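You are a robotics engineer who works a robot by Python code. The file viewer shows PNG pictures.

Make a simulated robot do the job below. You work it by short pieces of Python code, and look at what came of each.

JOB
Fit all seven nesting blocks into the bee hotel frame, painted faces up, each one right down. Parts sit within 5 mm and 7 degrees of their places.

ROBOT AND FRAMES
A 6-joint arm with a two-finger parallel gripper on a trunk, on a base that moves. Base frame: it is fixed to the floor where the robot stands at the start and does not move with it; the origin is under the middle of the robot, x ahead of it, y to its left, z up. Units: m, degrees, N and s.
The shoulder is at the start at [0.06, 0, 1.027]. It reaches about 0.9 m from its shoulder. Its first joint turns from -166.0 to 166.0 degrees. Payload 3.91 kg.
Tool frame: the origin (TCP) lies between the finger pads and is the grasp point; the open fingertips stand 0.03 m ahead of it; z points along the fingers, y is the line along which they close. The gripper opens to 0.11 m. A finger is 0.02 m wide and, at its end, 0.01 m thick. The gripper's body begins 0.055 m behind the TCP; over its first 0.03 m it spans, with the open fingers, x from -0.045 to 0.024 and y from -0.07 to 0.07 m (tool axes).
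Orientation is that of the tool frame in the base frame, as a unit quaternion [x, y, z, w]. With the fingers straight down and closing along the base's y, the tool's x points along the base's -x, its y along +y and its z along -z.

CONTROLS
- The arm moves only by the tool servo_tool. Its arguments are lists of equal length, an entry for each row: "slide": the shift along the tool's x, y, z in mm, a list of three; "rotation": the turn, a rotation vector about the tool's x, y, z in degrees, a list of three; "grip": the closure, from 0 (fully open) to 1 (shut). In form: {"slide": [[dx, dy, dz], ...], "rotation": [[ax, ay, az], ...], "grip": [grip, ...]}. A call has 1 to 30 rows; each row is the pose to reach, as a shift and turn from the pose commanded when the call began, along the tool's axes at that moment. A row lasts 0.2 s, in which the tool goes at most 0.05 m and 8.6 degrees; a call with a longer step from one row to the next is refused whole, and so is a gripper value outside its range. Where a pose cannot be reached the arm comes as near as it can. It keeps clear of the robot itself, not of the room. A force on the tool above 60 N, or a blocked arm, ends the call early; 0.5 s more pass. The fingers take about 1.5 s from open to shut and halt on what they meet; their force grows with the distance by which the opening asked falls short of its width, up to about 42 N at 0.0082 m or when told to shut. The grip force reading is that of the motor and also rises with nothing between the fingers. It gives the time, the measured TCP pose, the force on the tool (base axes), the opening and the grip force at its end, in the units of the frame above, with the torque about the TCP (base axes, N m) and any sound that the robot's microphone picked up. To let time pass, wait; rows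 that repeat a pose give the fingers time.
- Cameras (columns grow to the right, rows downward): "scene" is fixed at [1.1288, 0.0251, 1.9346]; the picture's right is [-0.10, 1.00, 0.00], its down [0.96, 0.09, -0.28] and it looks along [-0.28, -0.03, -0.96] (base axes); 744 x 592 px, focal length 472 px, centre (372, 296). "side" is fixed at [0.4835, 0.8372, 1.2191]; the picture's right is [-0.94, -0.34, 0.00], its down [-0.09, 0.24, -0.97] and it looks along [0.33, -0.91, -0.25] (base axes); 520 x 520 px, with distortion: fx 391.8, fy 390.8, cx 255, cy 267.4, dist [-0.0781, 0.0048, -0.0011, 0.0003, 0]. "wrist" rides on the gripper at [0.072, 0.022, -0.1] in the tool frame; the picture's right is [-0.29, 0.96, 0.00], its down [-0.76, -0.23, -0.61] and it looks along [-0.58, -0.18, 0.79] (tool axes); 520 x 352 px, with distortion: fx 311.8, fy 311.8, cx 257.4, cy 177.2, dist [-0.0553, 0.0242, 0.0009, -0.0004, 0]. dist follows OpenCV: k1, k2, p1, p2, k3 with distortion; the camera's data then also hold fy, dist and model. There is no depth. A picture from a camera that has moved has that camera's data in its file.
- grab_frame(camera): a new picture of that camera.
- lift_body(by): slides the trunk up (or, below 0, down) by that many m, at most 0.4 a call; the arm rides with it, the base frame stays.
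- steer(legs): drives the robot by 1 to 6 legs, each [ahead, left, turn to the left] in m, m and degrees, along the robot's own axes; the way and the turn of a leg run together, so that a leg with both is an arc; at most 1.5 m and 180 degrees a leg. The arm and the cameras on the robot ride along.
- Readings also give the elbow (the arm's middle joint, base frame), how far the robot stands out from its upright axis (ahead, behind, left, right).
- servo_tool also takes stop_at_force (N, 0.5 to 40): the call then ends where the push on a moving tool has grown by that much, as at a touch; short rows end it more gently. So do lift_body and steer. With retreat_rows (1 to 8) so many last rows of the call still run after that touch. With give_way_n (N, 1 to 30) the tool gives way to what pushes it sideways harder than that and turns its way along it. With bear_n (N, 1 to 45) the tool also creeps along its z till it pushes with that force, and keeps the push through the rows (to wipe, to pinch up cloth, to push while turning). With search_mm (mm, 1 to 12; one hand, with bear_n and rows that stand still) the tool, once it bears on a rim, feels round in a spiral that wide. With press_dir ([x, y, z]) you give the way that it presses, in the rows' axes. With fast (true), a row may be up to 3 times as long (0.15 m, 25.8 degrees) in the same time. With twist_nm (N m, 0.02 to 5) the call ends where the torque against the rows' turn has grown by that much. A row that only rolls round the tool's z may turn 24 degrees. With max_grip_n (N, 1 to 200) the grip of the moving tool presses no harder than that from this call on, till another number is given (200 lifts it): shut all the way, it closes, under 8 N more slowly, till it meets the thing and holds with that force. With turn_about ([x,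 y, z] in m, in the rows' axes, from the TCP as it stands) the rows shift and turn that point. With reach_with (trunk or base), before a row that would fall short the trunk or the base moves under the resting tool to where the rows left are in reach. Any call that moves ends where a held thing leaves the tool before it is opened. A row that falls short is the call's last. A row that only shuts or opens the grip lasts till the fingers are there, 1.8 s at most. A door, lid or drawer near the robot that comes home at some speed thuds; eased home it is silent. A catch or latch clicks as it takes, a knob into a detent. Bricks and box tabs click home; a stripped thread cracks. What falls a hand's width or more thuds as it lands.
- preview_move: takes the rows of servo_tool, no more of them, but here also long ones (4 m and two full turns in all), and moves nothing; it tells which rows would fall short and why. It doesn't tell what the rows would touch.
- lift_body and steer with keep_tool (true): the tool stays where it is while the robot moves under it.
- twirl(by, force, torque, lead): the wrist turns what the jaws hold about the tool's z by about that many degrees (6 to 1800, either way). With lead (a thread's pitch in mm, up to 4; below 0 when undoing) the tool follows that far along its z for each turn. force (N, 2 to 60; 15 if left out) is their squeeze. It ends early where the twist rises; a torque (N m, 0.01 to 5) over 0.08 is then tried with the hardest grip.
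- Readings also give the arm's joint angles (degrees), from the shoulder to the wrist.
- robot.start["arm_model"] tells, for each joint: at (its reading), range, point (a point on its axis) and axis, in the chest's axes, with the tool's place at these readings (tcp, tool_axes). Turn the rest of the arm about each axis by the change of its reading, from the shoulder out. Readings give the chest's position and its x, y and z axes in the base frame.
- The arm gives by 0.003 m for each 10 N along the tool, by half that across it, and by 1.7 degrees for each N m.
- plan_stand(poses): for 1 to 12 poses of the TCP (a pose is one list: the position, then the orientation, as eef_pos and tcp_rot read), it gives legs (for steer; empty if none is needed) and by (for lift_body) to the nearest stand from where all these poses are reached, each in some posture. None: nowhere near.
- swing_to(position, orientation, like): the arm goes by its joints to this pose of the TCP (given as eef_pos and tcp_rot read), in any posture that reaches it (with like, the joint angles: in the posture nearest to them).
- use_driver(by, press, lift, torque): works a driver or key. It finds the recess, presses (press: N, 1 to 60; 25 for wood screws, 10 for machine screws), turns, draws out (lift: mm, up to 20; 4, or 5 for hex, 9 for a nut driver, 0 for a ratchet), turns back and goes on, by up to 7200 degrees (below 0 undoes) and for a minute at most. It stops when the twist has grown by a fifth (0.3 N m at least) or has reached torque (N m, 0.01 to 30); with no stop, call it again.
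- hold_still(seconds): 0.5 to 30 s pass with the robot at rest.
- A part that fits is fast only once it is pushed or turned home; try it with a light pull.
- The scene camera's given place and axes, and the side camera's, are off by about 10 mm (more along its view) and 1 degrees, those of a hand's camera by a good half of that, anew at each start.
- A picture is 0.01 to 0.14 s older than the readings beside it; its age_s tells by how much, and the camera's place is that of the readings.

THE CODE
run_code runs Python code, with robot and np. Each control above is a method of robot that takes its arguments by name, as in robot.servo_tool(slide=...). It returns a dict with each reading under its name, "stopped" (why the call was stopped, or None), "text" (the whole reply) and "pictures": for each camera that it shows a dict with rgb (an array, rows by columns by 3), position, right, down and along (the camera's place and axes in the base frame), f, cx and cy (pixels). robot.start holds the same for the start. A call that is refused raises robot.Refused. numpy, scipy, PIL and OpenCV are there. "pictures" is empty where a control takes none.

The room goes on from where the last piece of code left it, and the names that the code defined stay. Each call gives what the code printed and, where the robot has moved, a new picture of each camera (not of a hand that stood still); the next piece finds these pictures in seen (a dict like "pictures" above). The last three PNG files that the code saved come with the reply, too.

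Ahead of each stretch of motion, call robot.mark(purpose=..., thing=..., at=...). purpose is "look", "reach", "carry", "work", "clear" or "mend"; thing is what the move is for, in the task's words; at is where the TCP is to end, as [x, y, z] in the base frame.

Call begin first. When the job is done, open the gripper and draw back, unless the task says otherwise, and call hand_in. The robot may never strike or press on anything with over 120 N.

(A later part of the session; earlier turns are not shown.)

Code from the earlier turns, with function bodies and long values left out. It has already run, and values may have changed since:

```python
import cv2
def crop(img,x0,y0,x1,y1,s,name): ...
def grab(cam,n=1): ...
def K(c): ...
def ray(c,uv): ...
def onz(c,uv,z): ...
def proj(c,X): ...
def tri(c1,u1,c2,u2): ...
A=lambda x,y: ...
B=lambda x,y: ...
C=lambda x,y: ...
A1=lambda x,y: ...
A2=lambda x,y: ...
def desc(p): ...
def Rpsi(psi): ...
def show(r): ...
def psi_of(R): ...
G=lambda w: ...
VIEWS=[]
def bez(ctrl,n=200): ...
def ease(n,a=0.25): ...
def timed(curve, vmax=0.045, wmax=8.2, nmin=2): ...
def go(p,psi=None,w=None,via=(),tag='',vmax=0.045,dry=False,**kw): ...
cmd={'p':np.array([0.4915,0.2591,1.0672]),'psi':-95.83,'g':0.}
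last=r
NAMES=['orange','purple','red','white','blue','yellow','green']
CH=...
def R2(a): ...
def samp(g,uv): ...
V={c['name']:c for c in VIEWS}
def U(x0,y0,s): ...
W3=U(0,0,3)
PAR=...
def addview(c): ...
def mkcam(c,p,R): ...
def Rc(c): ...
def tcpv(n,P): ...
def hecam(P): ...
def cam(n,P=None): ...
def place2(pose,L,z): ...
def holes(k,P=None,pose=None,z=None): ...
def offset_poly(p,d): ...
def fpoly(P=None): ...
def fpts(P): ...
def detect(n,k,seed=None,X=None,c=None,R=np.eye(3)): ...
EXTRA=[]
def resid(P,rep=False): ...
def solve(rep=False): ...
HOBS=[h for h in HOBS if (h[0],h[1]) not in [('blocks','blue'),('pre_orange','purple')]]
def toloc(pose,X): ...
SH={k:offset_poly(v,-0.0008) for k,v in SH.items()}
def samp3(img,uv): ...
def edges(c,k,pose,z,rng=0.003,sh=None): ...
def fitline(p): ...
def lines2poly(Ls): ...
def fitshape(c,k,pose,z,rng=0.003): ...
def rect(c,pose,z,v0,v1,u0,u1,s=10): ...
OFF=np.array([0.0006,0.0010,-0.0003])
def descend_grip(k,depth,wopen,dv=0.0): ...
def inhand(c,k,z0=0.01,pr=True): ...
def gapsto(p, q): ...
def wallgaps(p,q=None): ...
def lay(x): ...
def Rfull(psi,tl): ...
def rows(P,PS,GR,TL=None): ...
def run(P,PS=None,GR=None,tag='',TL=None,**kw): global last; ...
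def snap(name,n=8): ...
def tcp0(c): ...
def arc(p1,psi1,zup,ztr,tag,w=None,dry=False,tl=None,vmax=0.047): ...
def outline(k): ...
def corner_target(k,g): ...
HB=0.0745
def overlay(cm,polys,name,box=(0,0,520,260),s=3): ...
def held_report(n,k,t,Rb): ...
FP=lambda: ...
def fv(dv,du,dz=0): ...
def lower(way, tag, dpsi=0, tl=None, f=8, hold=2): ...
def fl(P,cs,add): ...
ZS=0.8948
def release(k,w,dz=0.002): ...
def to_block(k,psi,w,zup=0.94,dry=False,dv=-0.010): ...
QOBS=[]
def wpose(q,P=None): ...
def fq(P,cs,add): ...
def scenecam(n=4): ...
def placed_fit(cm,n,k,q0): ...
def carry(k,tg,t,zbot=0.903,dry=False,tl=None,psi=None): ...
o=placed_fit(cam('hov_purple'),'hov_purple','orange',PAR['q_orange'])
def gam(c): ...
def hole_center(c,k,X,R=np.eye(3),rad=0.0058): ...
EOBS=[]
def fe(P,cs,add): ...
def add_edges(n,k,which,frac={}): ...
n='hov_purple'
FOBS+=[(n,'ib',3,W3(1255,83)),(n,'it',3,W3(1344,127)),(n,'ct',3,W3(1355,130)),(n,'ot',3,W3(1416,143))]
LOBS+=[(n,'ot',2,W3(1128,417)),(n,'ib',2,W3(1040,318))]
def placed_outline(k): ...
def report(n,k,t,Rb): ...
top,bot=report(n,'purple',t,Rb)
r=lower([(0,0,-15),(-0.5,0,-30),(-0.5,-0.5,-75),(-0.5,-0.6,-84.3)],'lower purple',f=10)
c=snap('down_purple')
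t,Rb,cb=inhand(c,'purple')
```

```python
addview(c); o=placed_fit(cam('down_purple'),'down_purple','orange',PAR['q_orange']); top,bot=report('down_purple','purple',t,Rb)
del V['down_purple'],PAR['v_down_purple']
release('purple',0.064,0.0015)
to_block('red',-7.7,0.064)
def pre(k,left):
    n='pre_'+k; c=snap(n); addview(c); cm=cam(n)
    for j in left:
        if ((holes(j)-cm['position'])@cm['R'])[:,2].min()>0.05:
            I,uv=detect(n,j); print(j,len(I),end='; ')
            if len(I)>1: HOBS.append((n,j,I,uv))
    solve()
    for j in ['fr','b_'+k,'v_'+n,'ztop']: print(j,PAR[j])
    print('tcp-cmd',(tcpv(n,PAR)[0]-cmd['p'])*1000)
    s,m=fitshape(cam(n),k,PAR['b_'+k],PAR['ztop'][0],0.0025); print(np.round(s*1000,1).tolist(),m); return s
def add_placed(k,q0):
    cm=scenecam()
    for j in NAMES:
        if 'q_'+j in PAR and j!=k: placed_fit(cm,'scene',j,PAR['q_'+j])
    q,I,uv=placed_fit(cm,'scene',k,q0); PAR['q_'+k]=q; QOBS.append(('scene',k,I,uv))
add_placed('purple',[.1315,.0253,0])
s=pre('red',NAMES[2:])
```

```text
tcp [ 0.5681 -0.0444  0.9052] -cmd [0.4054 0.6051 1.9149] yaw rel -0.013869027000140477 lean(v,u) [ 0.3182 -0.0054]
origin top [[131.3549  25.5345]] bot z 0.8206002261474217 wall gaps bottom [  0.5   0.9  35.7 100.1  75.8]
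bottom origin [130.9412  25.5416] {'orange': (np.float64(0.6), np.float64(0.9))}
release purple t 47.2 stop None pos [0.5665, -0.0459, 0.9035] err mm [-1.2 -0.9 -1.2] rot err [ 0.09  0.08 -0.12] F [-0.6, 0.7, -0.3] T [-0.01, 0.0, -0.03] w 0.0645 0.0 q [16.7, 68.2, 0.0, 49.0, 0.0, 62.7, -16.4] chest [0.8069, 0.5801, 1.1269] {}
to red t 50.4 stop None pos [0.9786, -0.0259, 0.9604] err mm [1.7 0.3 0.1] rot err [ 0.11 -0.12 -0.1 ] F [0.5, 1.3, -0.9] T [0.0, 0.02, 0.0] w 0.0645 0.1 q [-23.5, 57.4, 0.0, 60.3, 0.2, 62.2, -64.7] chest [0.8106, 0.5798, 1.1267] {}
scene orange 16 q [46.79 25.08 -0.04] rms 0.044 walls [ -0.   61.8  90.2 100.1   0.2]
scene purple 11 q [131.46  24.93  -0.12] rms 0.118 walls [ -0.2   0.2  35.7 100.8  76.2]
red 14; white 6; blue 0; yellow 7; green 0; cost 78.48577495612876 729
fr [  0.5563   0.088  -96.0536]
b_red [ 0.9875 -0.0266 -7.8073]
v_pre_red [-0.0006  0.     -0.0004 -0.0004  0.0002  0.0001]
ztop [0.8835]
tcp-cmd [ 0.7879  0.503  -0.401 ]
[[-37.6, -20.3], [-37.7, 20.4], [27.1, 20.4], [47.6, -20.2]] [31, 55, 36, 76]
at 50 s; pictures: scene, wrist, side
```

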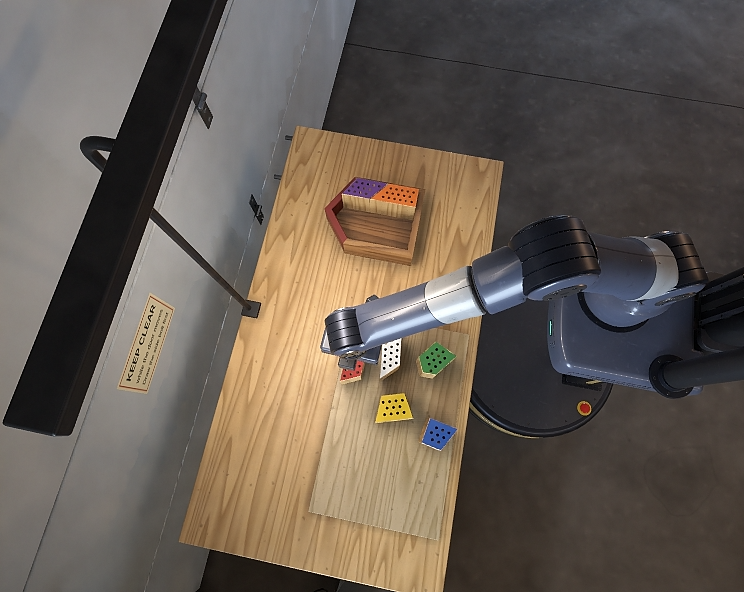

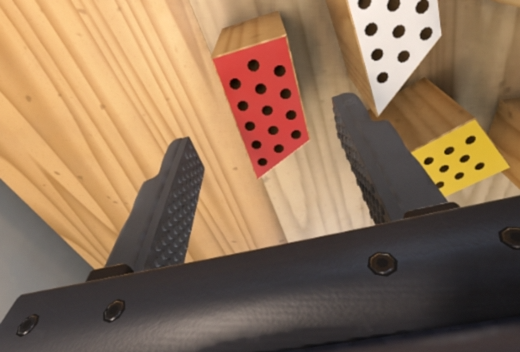

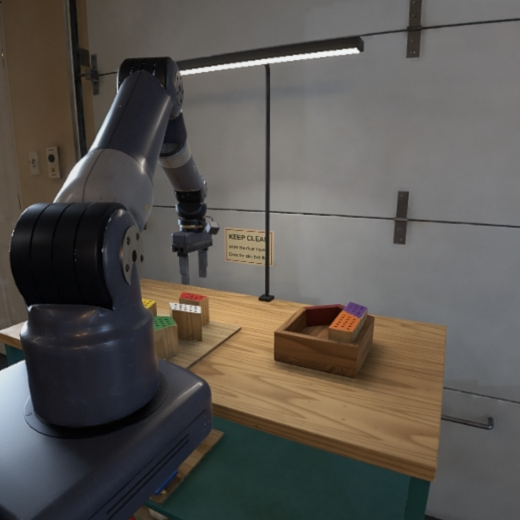

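```python
SH['red']=s
def finger_room(k,left,w):
    for sg in(1,-1):
        f=place2(PAR['b_'+k],[[-.011,sg*w/2],[.011,sg*w/2],[.011,sg*(w/2+.012)],[-.011,sg*(w/2+.012)]],0)[:,:2]
        print('finger room',{j:round(gapsto(f,place2(PAR['b_'+j],outline(j),0)[:,:2])*1000) for j in left if j!=k})
finger_room('red',NAMES[2:],0.058)
r=descend_grip('red',0.020,0.058)
c=snap('grip_red',4); t,Rb,cb=inhand(c,'red')
s,n=fitshape(cb,'red',np.zeros(3),0,0.002); print(np.round(s*1000,2).tolist(),n)
assert abs(r['width']-0.0415)<0.002
print(corner_target('red',0.0))
r=carry('red',corner_target('red',0.002),t,zbot=0.883)
c=snap('hov_red'); addview(c); t,Rb,cb=inhand(c,'red')
for j in ['orange','purple']:
    o=placed_fit(cam('hov_red'),'hov_red',j,PAR['q_'+j])
    if o: QOBS.append(('hov_red',j,o[1],o[2]))
solve()
top,bot=report('hov_red','red',t,Rb)
overlay(cam('hov_red'),FP()+[(bot,(255,0,255))],'a.png')
```

```text
finger room {'white': 17, 'blue': 154, 'yellow': 56, 'green': 101}
finger room {'white': 86, 'blue': 224, 'yellow': 103, 'green': 166}
grip red t 52.6 stop None pos [0.9885, -0.0274, 0.8934] err mm [ 1.6  0.2 -0.4] rot err [0.35 0.09 0.01] F [0.2, 0.0, 0.4] T [0.07, -0.02, -0.02] w 0.0414 41.7 q [-24.5, 64.6, 0.0, 59.0, 0.1, 56.5, -63.7] chest [0.8107, 0.5798, 1.1267] {'mean force': [-0.12, -0.15, -0.19]}
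in hand red 14 pos mm [ 0.55 -0.09 10.05] rot [ 0.15 -0.01  0.08] rms 0.032
[[-37.69, -20.37], [-37.74, 20.53], [26.98, 20.44], [47.9, -20.25]] [31, 55, 36, 76]
[0.0384 0.1294]
carry red t 56.1 stop None pos [0.6779, 0.0355, 0.9678] err mm [-0.6  1.3  0.2] rot err [ 0.07 -0.25 -0.11] F [0.3, 0.0, -1.8] T [0.01, -0.01, -0.02] w 0.0414 42.2 q [8.5, 47.4, 0.0, 78.6, 0.2, 54.1, -8.3] chest [0.808, 0.5792, 1.1273] {}
in hand red 14 pos mm [ 0.34 -0.06 10.53] rot [ 0.1  -0.55  0.08] rms 0.093
hov_red orange 16 q [46.7  24.62 -0.05] rms 0.056 walls [ -0.5  61.7  90.6 100.6   0.1]
hov_red purple 2 q [131.09  24.6   -0.12] rms 0.017 walls [ -0.5   0.4  36.3 101.1  75.9]
cost 80.40221730712376 771
tcp [0.6787 0.0354 0.9677] -cmd [0.1209 1.2107 0.1135] yaw rel -0.17558516784266942 lean(v,u) [-0.4782 -0.0859]
origin top [[ 39.1216 127.2445]] bot z 0.8826387584174926 wall gaps bottom [106.3 109.4  64.1   1.9   1.3]
bottom origin [ 39.7437 127.3565] {'orange': (np.float64(56.2), np.float64(56.1)), 'purple': (np.float64(56.6), np.float64(56.5))}
at 56 s; pictures: scene, wrist, side, a.png
```

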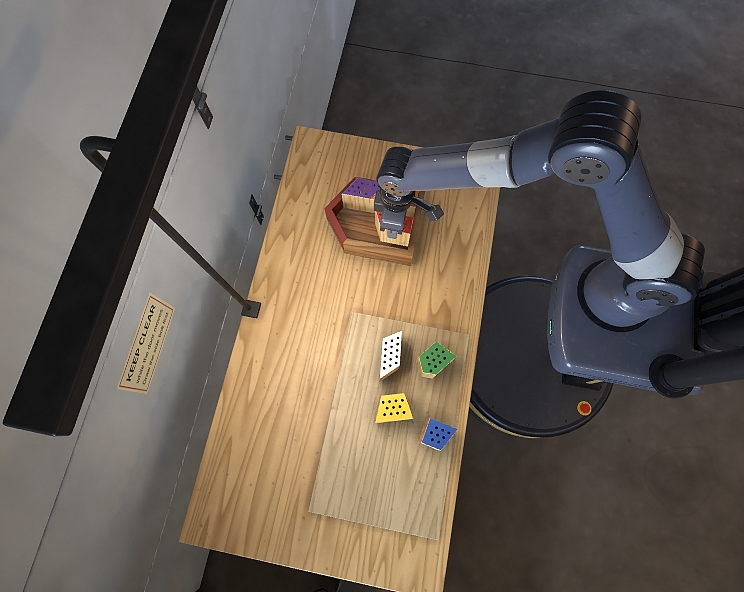

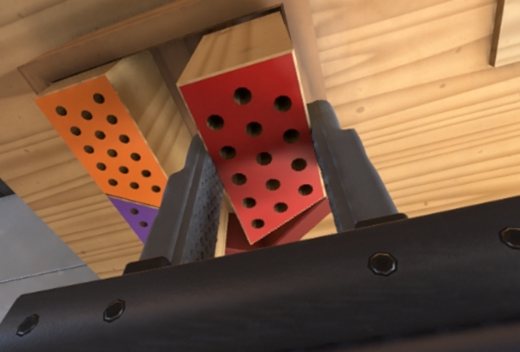

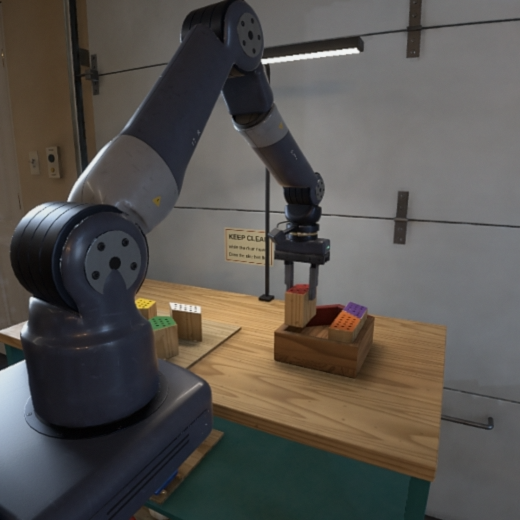

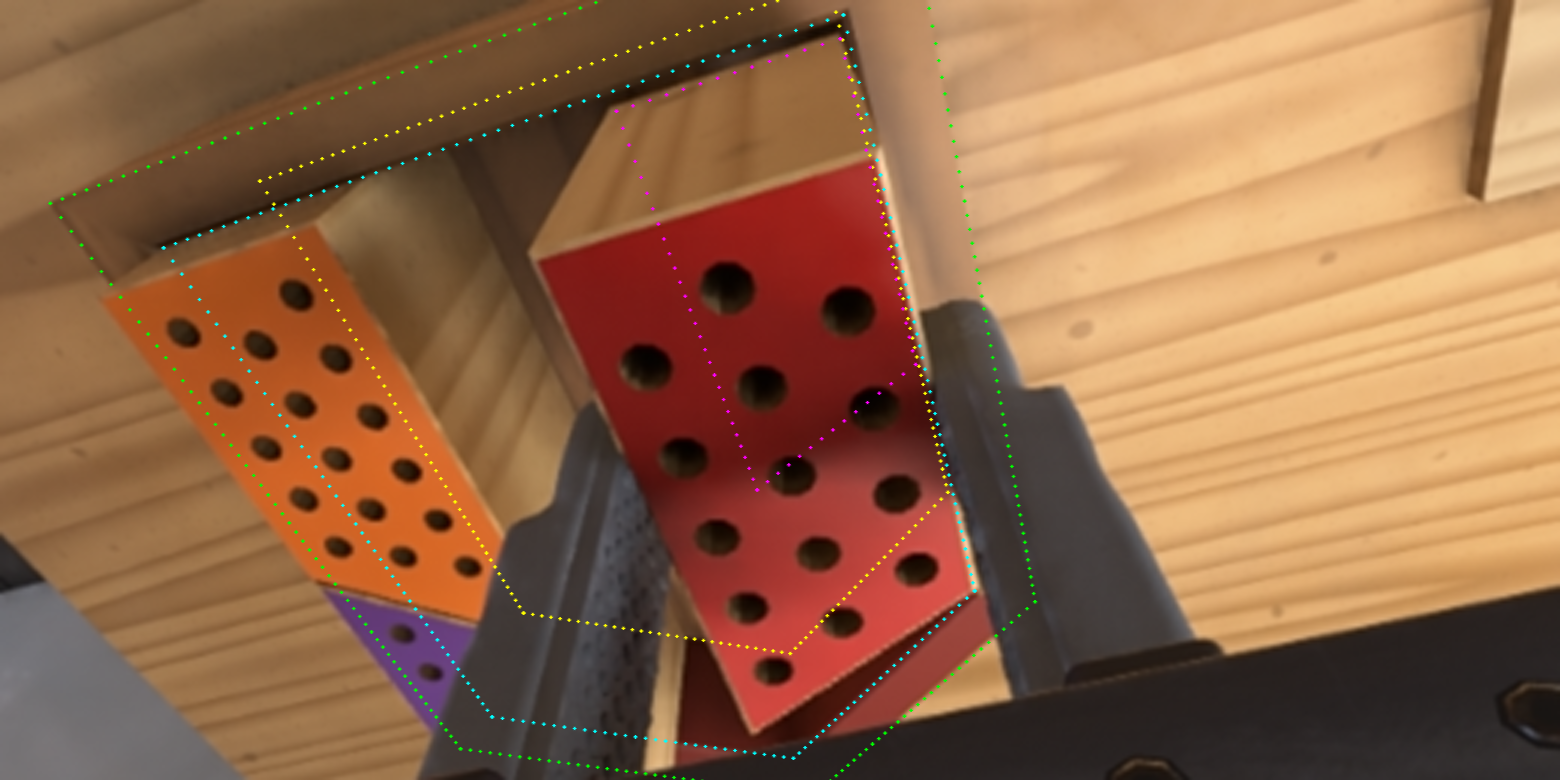

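```python
dz=(0.9032-cmd['p'][2])*1000
r=lower([(0.4,0.2,-15),(-0.5,2.0,-55),(-0.5,2.1,dz)],'lower red',dpsi=0.15,f=10)
c=snap('down_red'); addview(c); t,Rb,cb=inhand(c,'red'); print('top z',r['eef_pos'][2]-t[2])
for j in ['orange','purple']:
    o=placed_fit(cam('down_red'),'down_red',j,PAR['q_'+j])
    if o: QOBS.append(('down_red',j,o[1],o[2]))
solve()
VW=lambda n:[c for c in VIEWS if c['name']==n][-1]
t,Rb,cb=inhand(VW('grip_red'),'red')
top,bot=report('down_red','red',t,Rb)
overlay(cam('down_red'),FP(),'a.png')
```

```text
lower red t 59.6 stop None pos [0.68, 0.0353, 0.9041] err mm [-0.7  0.9  0.9] rot err [ 0.08 -0.09 -0.26] F [-3.6, -0.3, 3.1] T [0.01, 0.03, 0.0] w 0.0414 42.2 q [8.2, 54.4, 0.0, 79.1, 0.1, 46.5, -8.0] chest [0.8077, 0.5794, 1.1274] {'mean force': [-3.09, 0.47, 3.21]}
in hand red 13 pos mm [ 0.43 -0.05 10.33] rot [ 0.16 -0.58  0.09] rms 0.089
top z 0.8937670695628337
down_red orange 12 q [45.85 25.76 -0.24] rms 0.259 walls [ 0.6 62.8 90.6 99.3 -0.8]
cost 83.07603280579941 801
in hand red 14 pos mm [ 0.62 -0.06  9.48] rot [0.16 0.   0.08] rms 0.032
tcp [0.6805 0.0351 0.9043] -cmd [-0.1837  0.6862  1.0665] yaw rel -0.1202925835996922 lean(v,u) [0.0728 0.1219]
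origin top [[ 38.9385 129.1118]] bot z 0.8202841502141451 wall gaps bottom [107.9 110.9  63.8   0.4   0.5]
bottom origin [ 38.844  128.9536] {'orange': (np.float64(57.9), np.float64(58.1)), 'purple': (np.float64(58.3), np.float64(58.5))}
at 60 s; pictures: scene, wrist, side, a.png
```

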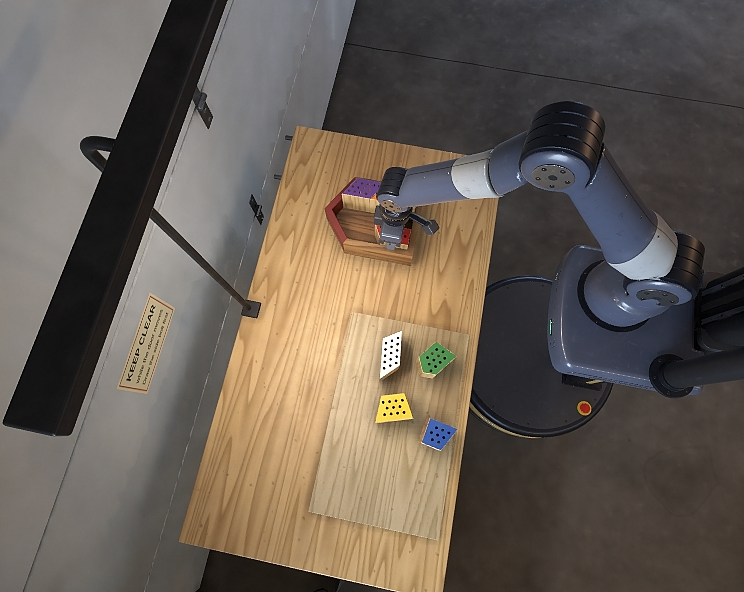

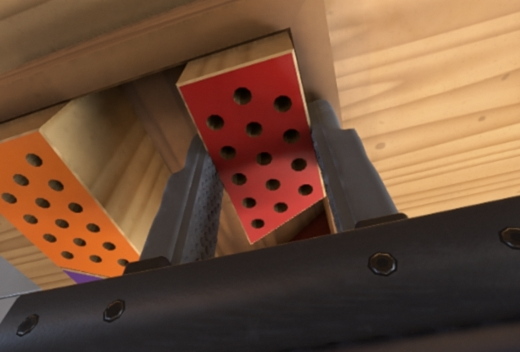

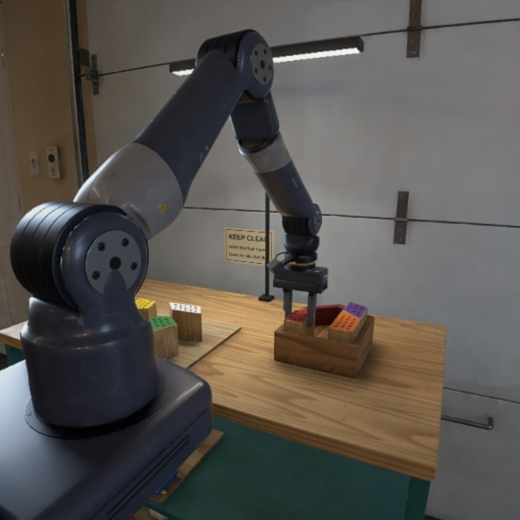

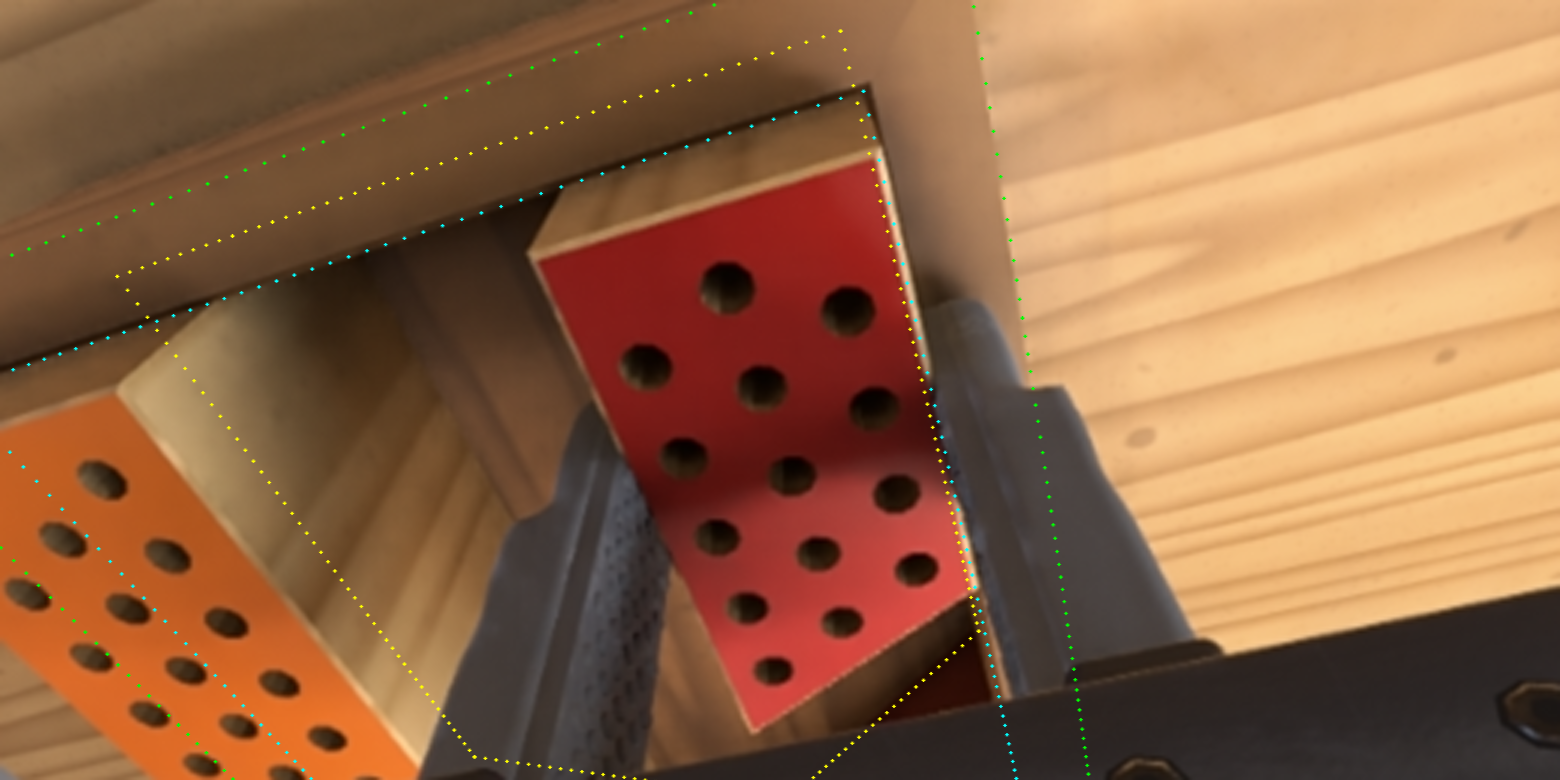

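```python
def release(k,w,d=(0,0,1.0)):
    p=cmd['p']+fv(*d)
    robot.mark(purpose='clear',thing=k+' nesting block',at=[float(a) for a in p])
    if np.any(d): return run([p,p],GR=[cmd['g'],G(w)],tag='release '+k)
    return run([p],GR=[G(w)],tag='release '+k)
release('red',0.058,(-0.6,-0.1,1.0))
to_block('white',0.9,0.058)
add_placed('red',[.0385,.1292,0])
s=pre('white',NAMES[3:]); print(PAR['he'],PAR['zs'])
finger_room('white',NAMES[3:],0.058)
```

```text
release red t 60.3 stop None pos [0.6803, 0.0367, 0.9047] err mm [-0.3  1.7  0.5] rot err [ 0.08 -0.09 -0.1 ] F [-0.1, -0.1, 0.0] T [0.0, 0.03, 0.04] w 0.0582 0.1 q [8.3, 54.4, 0.0, 79.3, 0.1, 46.4, -8.1] chest [0.808, 0.5791, 1.1273] {}
to white t 63.9 stop None pos [0.9509, 0.0523, 0.9591] err mm [ 1.   0.  -1.2] rot err [ 0.12 -0.11 -0.1 ] F [-0.1, -0.3, 0.7] T [0.01, -0.01, 0.01] w 0.0582 0.0 q [-23.3, 47.1, 0.0, 81.1, 0.2, 51.8, -73.5] chest [0.8096, 0.5808, 1.1271] {}
scene orange 16 q [46.78 24.96  0.02] rms 0.038 walls [ -0.2  61.9  90.3 100.4   0.2]
scene purple 12 q [131.4   24.87  -0.27] rms 0.096 walls [ -0.3   0.2  35.9 100.8  76.1]
scene red 13 q [ 39.18 128.98  -0.38] rms 0.088 walls [107.7 110.6  63.6   0.2   0.7]
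white 15; blue 0; yellow 5; green 11; cost 91.22458029948999 895
fr [  0.5562   0.0881 -96.0707]
b_white [0.9605 0.0534 0.802 ]
v_pre_white [-0.     -0.0001  0.0008  0.     -0.0006 -0.0004]
ztop [0.8838]
tcp-cmd [ 0.8799  0.2259 -0.0843]
[[-31.2, -20.2], [-52.0, 20.4], [25.4, 20.4], [57.7, -20.2]] [37, 68, 43, 79]
[-0.0027 -0.0047  0.0041 -0.0032  0.0014 -0.0054] [0.8947]
finger room {'blue': 122, 'yellow': 74, 'green': 21}
finger room {'blue': 152, 'yellow': 85, 'green': 91}
at 64 s; pictures: scene, wrist, side
```

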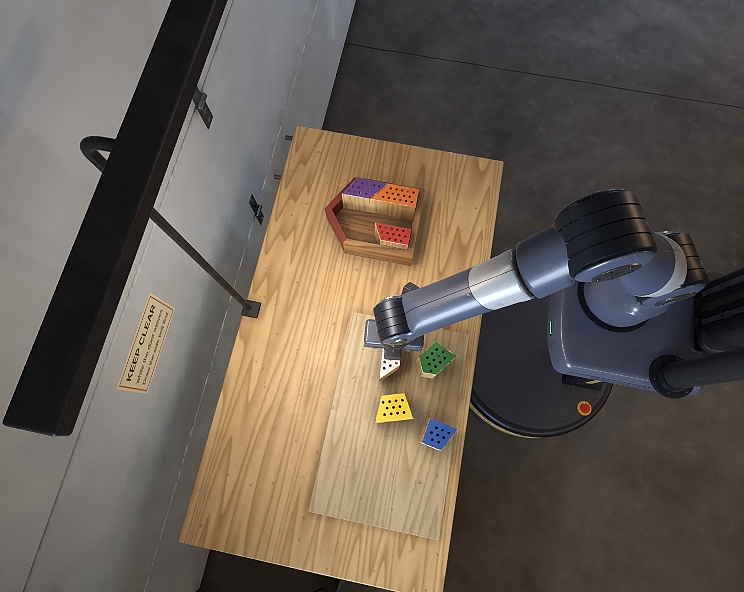

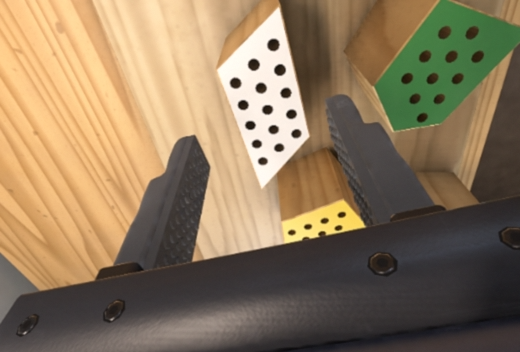

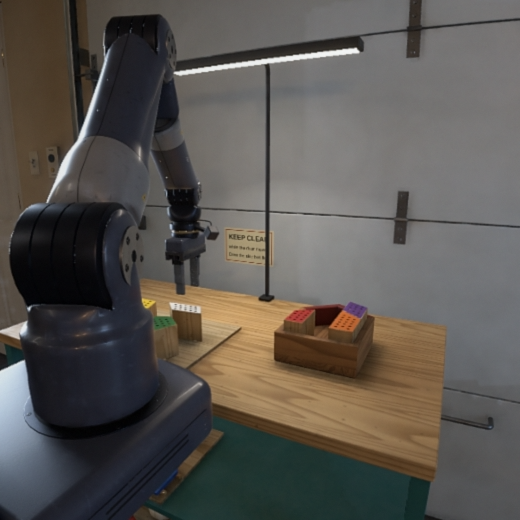

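```python
SH['white']=s
r=descend_grip('white',0.020,0.058)
c=snap('grip_white',4); t,Rb,cb=inhand(c,'white')
s,n=fitshape(cb,'white',np.zeros(3),0,0.002); print(np.round(s*1000,2).tolist(),n)
assert abs(r['width']-0.0415)<0.002
for g_ in (0,0.0005,0.001):
    tg=corner_target('white',g_); print(tg,gapsto(outline('white')+tg,placed_outline('red')))
r=carry('white',corner_target('white',np.array([0.0003,0.0015]))+[0.0008,0],t)
def hover(k):
    n='hov_'+k; c=snap(n); addview(c); inhand(c,k,z0=t[2])
    for j in NAMES:
        if 'q_'+j in PAR:
            o=placed_fit(cam(n),n,j,PAR['q_'+j])
            if o: QOBS.append((n,j,o[1],o[2]))
    solve(); t_,Rb,cb=inhand(VW('grip_'+k),k,z0=t[2])
    top,bot=report(n,k,t_,Rb)
    overlay(cam(n),FP()+[(bot,(255,0,255))]+[(place2(wpose(PAR['q_'+j]),SH[j],PAR['zs'][0]),(255,255,255)) for j in NAMES if 'q_'+j in PAR],'a.png')
    return t_,Rb
t,Rb=hover('white')
```

```text
grip white t 66.2 stop None pos [0.9612, 0.0528, 0.8938] err mm [ 1.3  0.4 -0.3] rot err [0.23 0.   0.  ] F [-0.7, 0.6, 0.3] T [0.03, 0.02, 0.02] w 0.0414 42.2 q [-24.5, 55.0, 0.0, 80.6, 0.1, 44.5, -72.2] chest [0.8097, 0.5808, 1.1271] {'mean force': [0.22, 0.06, -0.09]}
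in hand white 15 pos mm [ 0.31 -0.08 10.19] rot [-0.08  0.17 -0.03] rms 0.033
[[-31.17, -20.24], [-51.98, 20.33], [25.49, 20.24], [57.77, -20.13]] [36, 68, 42, 75]
[0.1217 0.1294] 0.0017905888274024435
[0.1214 0.1289] 0.0013513646322727269
[0.1212 0.1284] 0.0009121404371430352
carry white t 69.8 stop None pos [0.6698, -0.0476, 0.9876] err mm [-0.4  0.4 -0.1] rot err [0.17 0.15 0.23] F [-0.6, 0.7, -2.1] T [0.02, 0.0, 0.01] w 0.0413 42.1 q [7.3, 56.3, 0.0, 56.8, -0.1, 66.9, -7.2] chest [0.8084, 0.5807, 1.1283] {}
in hand white 13 pos mm [ 0.31 -0.08 10.21] rot [-0.15  0.15 -0.02] rms 0.053
hov_white orange 7 q [47.61 24.77  0.03] rms 0.029 walls [ -0.4  61.1  89.8 100.5   1.1]
hov_white purple 13 q [132.16  24.87   0.09] rms 0.038 walls [ -0.2  -0.4  35.2 100.7  77. ]
cost 93.45179029013121 941
in hand white 15 pos mm [ 0.33 -0.08 10.15] rot [-0.09  0.18 -0.03] rms 0.033
tcp [ 0.6702 -0.0468  0.9875] -cmd [-0.0374  1.1842 -0.1443] yaw rel 0.24531989485433314 lean(v,u) [0.3389 0.0709]
origin top [[121.7467 127.4968]] bot z 0.9028935975785523 wall gaps bottom [106.4  28.9   1.4   1.9  68. ]
bottom origin [121.3056 127.4046] {'orange': (np.float64(56.3), np.float64(56.4)), 'purple': (np.float64(56.8), np.float64(56.9)), 'red': (np.float64(0.3), np.float64(0.8))}
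at 70 s; pictures: scene, wrist, side, a.png
```

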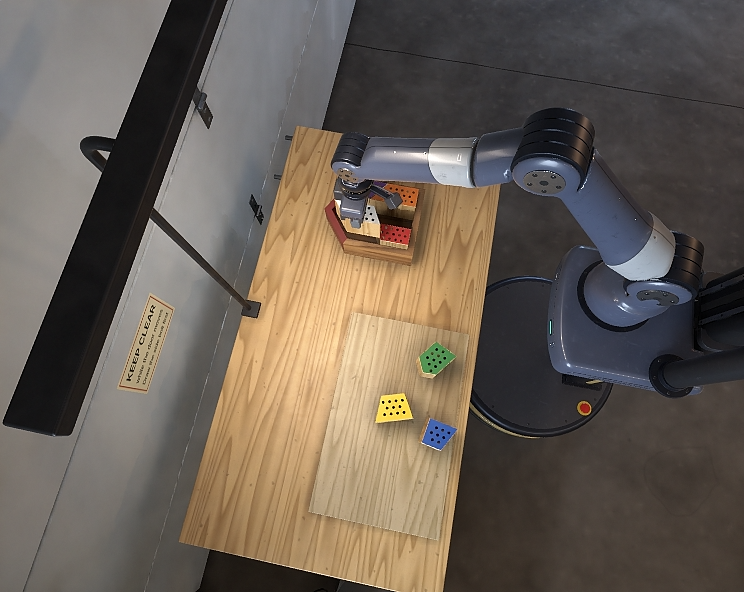

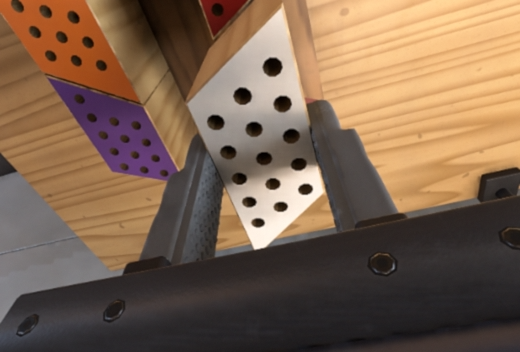

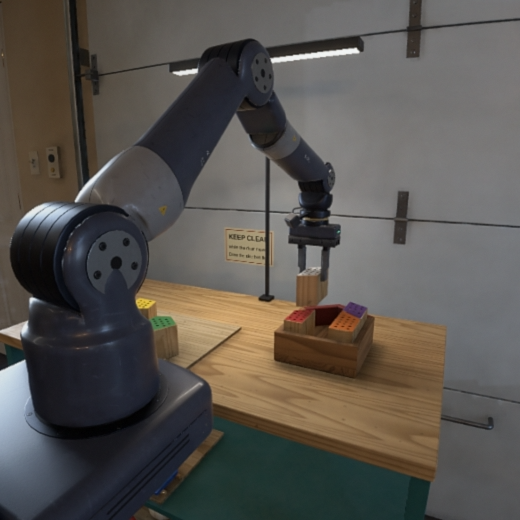

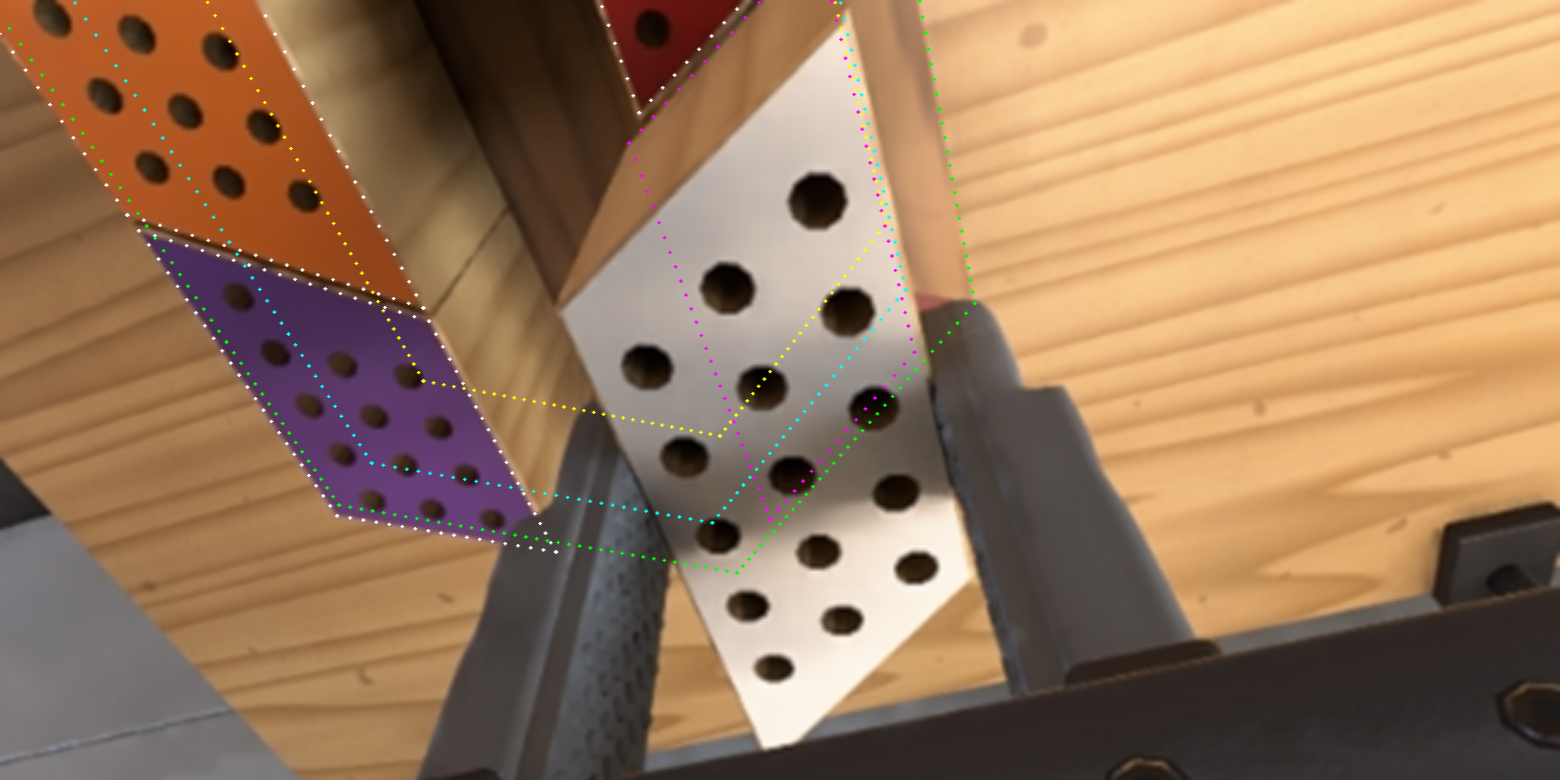

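```python
dz=(0.9033-cmd['p'][2])*1000
r=lower([(0.9,0.9,-4.5),(0.9,1.0,-14),(0.1,1.1,-28),(0.1,1.2,-42),(0,1.9,-75),(0,2.0,dz)],'lower white',dpsi=-0.2,f=10)
def down(k):
    n='down_'+k; c=snap(n); addview(c); t1,_,_=inhand(c,k,z0=t[2]); print('top z',last['eef_pos'][2]-t1[2])
    for j in NAMES:
        if 'q_'+j in PAR:
            o=placed_fit(cam(n),n,j,PAR['q_'+j])
            if o: QOBS.append((n,j,o[1],o[2]))
    solve(); t_,Rb,cb=inhand(VW('grip_'+k),k,z0=t[2]); top,bot=report(n,k,t_,Rb); print('top z',top[:,2].mean(),'others',PAR['zs'])
down('white')
```

```text
STOPPED clock: 74.3
eef_pos: [0.6725, -0.0481, 0.9064]
tcp_rot: [0.745, 0.667, 0.001, -0.002]
force: [-1.0, 1.0, 0.0]
mean force: [-2.87, 1.99, 5.96]
wrist_torque: [-0.03, 0.09, 0.03]
width: 0.0413
grasp_force: 42.3
joint angles: [7.0, 63.9, 0.0, 57.9, -0.2, 58.3, -6.5]
elbow: [0.7307, 0.2184, 1.3147]
joints allow a turn about the tool's z of: [170.0, -160.0]
trunk travel left (down, up): [-0.568, 0.022]
robot x, y, heading: [0.8096, 0.5823, -95.9]
stands out: [0.688, 0.296, 0.296, 0.296]
chest position: [0.8084, 0.5808, 1.1282]
chest axes: [[-0.1013, -0.9949, -0.0012], [0.9949, -0.1013, -0.0002], [0.0001, -0.0012, 1.0]]
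stopped in row 20: the force on the tool changed by as much as was asked; the commanded pose now lies on the row's line, as far along as the tool got
lower white t 74.3 stop stopped in row 20: the force on the tool changed by as much as was asked; the commanded pose now lies on the row's line, as far along as the tool got pos [0.6725, -0.0481, 0.9064] err mm [0.3 0.1 3.1] rot err [ 0.25  0.07 -0.05] F [-1.0, 1.0, 0.0] T [-0.03, 0.09, 0.03] w 0.0413 42.3 q [7.0, 63.9, 0.0, 57.9, -0.2, 58.3, -6.5] chest [0.8084, 0.5808, 1.1282] {'mean force': [-2.87, 1.99, 5.96], 'stopped in row 20': "the force on the tool changed by as much as was asked; the commanded pose now lies on the row's line, as far along as the tool got"}
in hand white 13 pos mm [ 0.33 -0.09 10.18] rot [-0.14  0.15 -0.02] rms 0.071
top z 0.8962153796648725
down_white purple 10 q [132.94  24.52   0.01] rms 0.173 walls [ -0.5  -1.2  34.9 101.2  77.8]
cost 97.65614595688074 967
in hand white 15 pos mm [ 0.32 -0.09 10.3 ] rot [-0.09  0.16 -0.04] rms 0.033
tcp [ 0.6722 -0.0473  0.9059] -cmd [ 0.3306  1.8402 -0.8153] yaw rel -0.19226117278331856 lean(v,u) [0.391  0.0371]
origin top [[121.8815 129.5   ]] bot z 0.8210840039955036 wall gaps bottom [108.3  29.9   0.3  -0.1  68.3]
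bottom origin [121.3734 129.4518] {'orange': (np.float64(58.5), np.float64(58.6)), 'purple': (np.float64(58.5), np.float64(58.6)), 'red': (np.float64(1.6), np.float64(2.1))}
top z 0.895582253299595 others [0.8947]
at 74 s; pictures: scene, wrist, side
```

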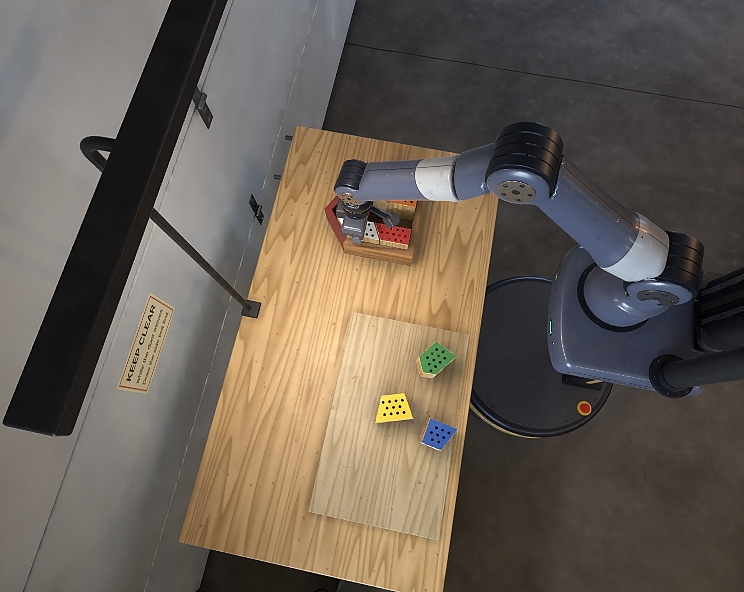

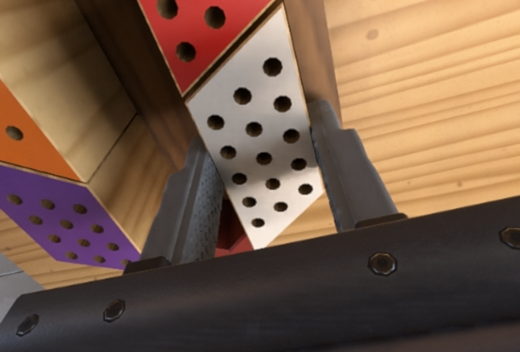

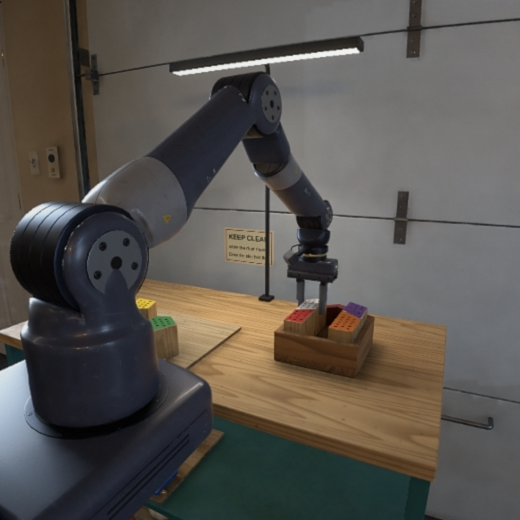

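```python
cmd['p']=np.array([0.6722,-0.0482,0.9057])
_run=run
def run(P,PS=None,GR=None,tag='',TL=None,**kw):
    p0=cmd['p'].copy(); r=_run(P,PS,GR,tag,TL,**kw)
    if r['stopped']:
        pts=np.vstack([np.linspace(a,b,40) for a,b in zip([p0,*P[:-1]],P)])
        cmd['p']=pts[np.argmin(np.linalg.norm(pts-(np.array(r['eef_pos'])-OFF),axis=1))]
    return r
OFF=np.array([0.0008,0.0008,-0.0002])
release('white',0.060,(0,0,0))
to_block('blue',74.0,0.074,dry=True)
to_block('blue',74.0,0.074)
add_placed('white',[.1215,.1294,0])
s=pre('blue',NAMES[4:])
finger_room('blue',NAMES[4:],0.070)
```

```text
release white t 75.1 stop None pos [0.6724, -0.048, 0.9066] err mm [0.2 0.2 0.9] rot err [ 0.33  0.14 -0.05] F [-0.9, 0.0, 0.8] T [-0.01, 0.0, 0.02] w 0.0603 0.0 q [7.0, 63.9, 0.0, 57.8, -0.3, 58.4, -6.5] chest [0.8084, 0.5807, 1.1283] {'mean force': [-0.36, -0.05, 0.05]}
23 every row is in reach
to blue t 80.6 stop None pos [1.1227, 0.1573, 0.9598] err mm [ 0.5  1.5 -0.4] rot err [ 0.39  0.44 -0.1 ] F [0.2, 0.5, 0.1] T [0.01, 0.01, -0.03] w 0.0742 0.1 q [-47.0, 46.5, 0.0, 82.3, 0.0, 51.7, -122.6] chest [0.8099, 0.5813, 1.1273] {}
scene orange 16 q [46.91 25.04 -0.02] rms 0.05 walls [ -0.1  61.8  90.3 100.3   0.4]
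scene purple 12 q [131.49  25.01  -0.1 ] rms 0.081 walls [ -0.1   0.3  35.8 100.8  76.3]
scene red 13 q [ 39.25 129.04  -0.26] rms 0.113 walls [107.9 110.7  63.6   0.2   0.8]
scene white 15 q [121.88 128.73  -0.07] rms 0.054 walls [107.7  29.1   0.4   0.7  68.7]
blue 8; yellow 0; green 0; cost 100.99770299068287 1019
fr [  0.5563   0.0881 -96.0619]
b_blue [ 1.1259  0.1662 73.9396]
v_pre_blue [-0.0005 -0.0002 -0.0001 -0.      0.0002 -0.    ]
ztop [0.8837]
tcp-cmd [ 0.0893  1.1533 -0.4082]
[[-26.3, 26.7], [35.8, 26.8], [16.5, -26.9], [-26.3, -26.9]] [53, 48, 34, 45]
finger room {'yellow': 51, 'green': 76}
finger room {'yellow': 66, 'green': 157}
at 81 s; pictures: scene, wrist, side
```

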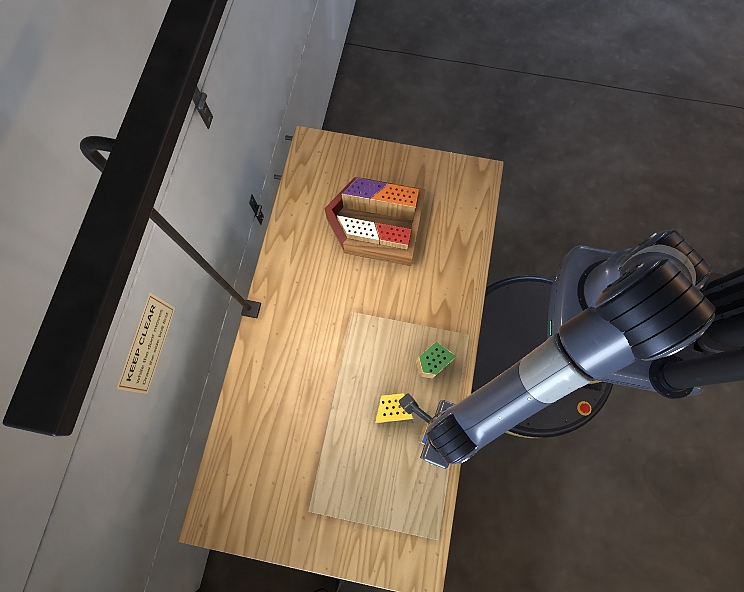

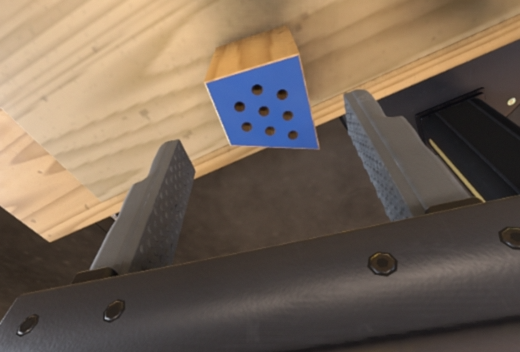

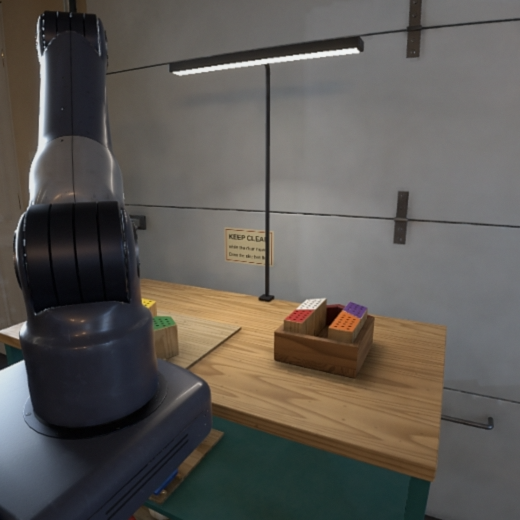

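```python
SH['blue']=s
r=descend_grip('blue',0.010,0.070)
c=snap('grip_blue',4); t,Rb,cb=inhand(c,'blue',z0=0.02)
s,n=fitshape(cb,'blue',np.zeros(3),0,0.002); print(np.round(s*1000,2).tolist(),n)
assert abs(r['width']-0.0543)<0.002
carry('blue',[0.0295,0.079],t,dry=True)
r=carry('blue',[0.0295,0.079],t)
t,Rb=hover('blue')
```

```text
grip blue t 82.6 stop None pos [1.124, 0.1663, 0.9032] err mm [-1.1  0.9 -0.7] rot err [-0.    0.57 -0.04] F [-0.1, -0.2, 0.1] T [-0.01, -0.03, -0.04] w 0.0542 42.1 q [-48.1, 52.4, 0.0, 84.1, -0.5, 43.8, -121.2] chest [0.81, 0.5813, 1.1273] {'mean force': [0.04, 0.3, 0.32]}
in hand blue 8 pos mm [-0.2  -0.   19.13] rot [ 0.27  0.4  -0.08] rms 0.04
[[-26.44, 26.52], [35.79, 26.58], [16.98, -26.48], [-26.39, -26.73]] [53, 48, 33, 44]
24 every row is in reach
carry blue t 88.4 stop None pos [0.6317, 0.0504, 0.9972] err mm [ 0.2 -0.5  0.6] rot err [0.57 0.05 0.39] F [-0.1, 0.4, -0.7] T [0.01, 0.05, 0.01] w 0.0542 42.0 q [14.0, 44.5, 0.0, 77.8, -0.2, 58.1, -14.0] chest [0.8087, 0.5816, 1.1283] {}
in hand blue 8 pos mm [-0.22  0.   19.17] rot [ 0.41  0.2  -0.1 ] rms 0.031
hov_blue orange 5 q [46.58 25.44  0.89] rms 0.236 walls [-0.4 63.1 89.9 99.  -0.3]
hov_blue purple 11 q [131.21  25.25   0.03] rms 0.045 walls [  0.2   0.7  35.8 100.5  76.1]
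hov_blue red 8 q [ 38.83 129.32  -0.04] rms 0.032 walls [108.4 111.2  63.7   0.1   0.5]
hov_blue white 2 q [121.51 129.09   0.25] rms 0.042 walls [108.   29.6   0.2   0.3  68.2]
cost 112.50804959741221 1077
in hand blue 8 pos mm [-0.26 -0.01 19.16] rot [ 0.27  0.4  -0.07] rms 0.04
tcp [0.6317 0.0506 0.997 ] -cmd [ 0.1305 -0.2899  0.388 ] yaw rel 0.3905268064037699 lean(v,u) [0.9011 0.4412]
origin top [[29.3548 78.8779]] bot z 0.9033679365842667 wall gaps bottom [ 50.6 120.4  92.5  44.6   1. ]
bottom origin [28.1836 78.3039] {'orange': (np.float64(0.4), np.float64(1.0)), 'purple': (np.float64(55.1), np.float64(54.5)), 'red': (np.float64(2.1), np.float64(1.5)), 'white': (np.float64(23.5), np.float64(22.2))}
at 88 s; pictures: scene, wrist, side, a.png
```

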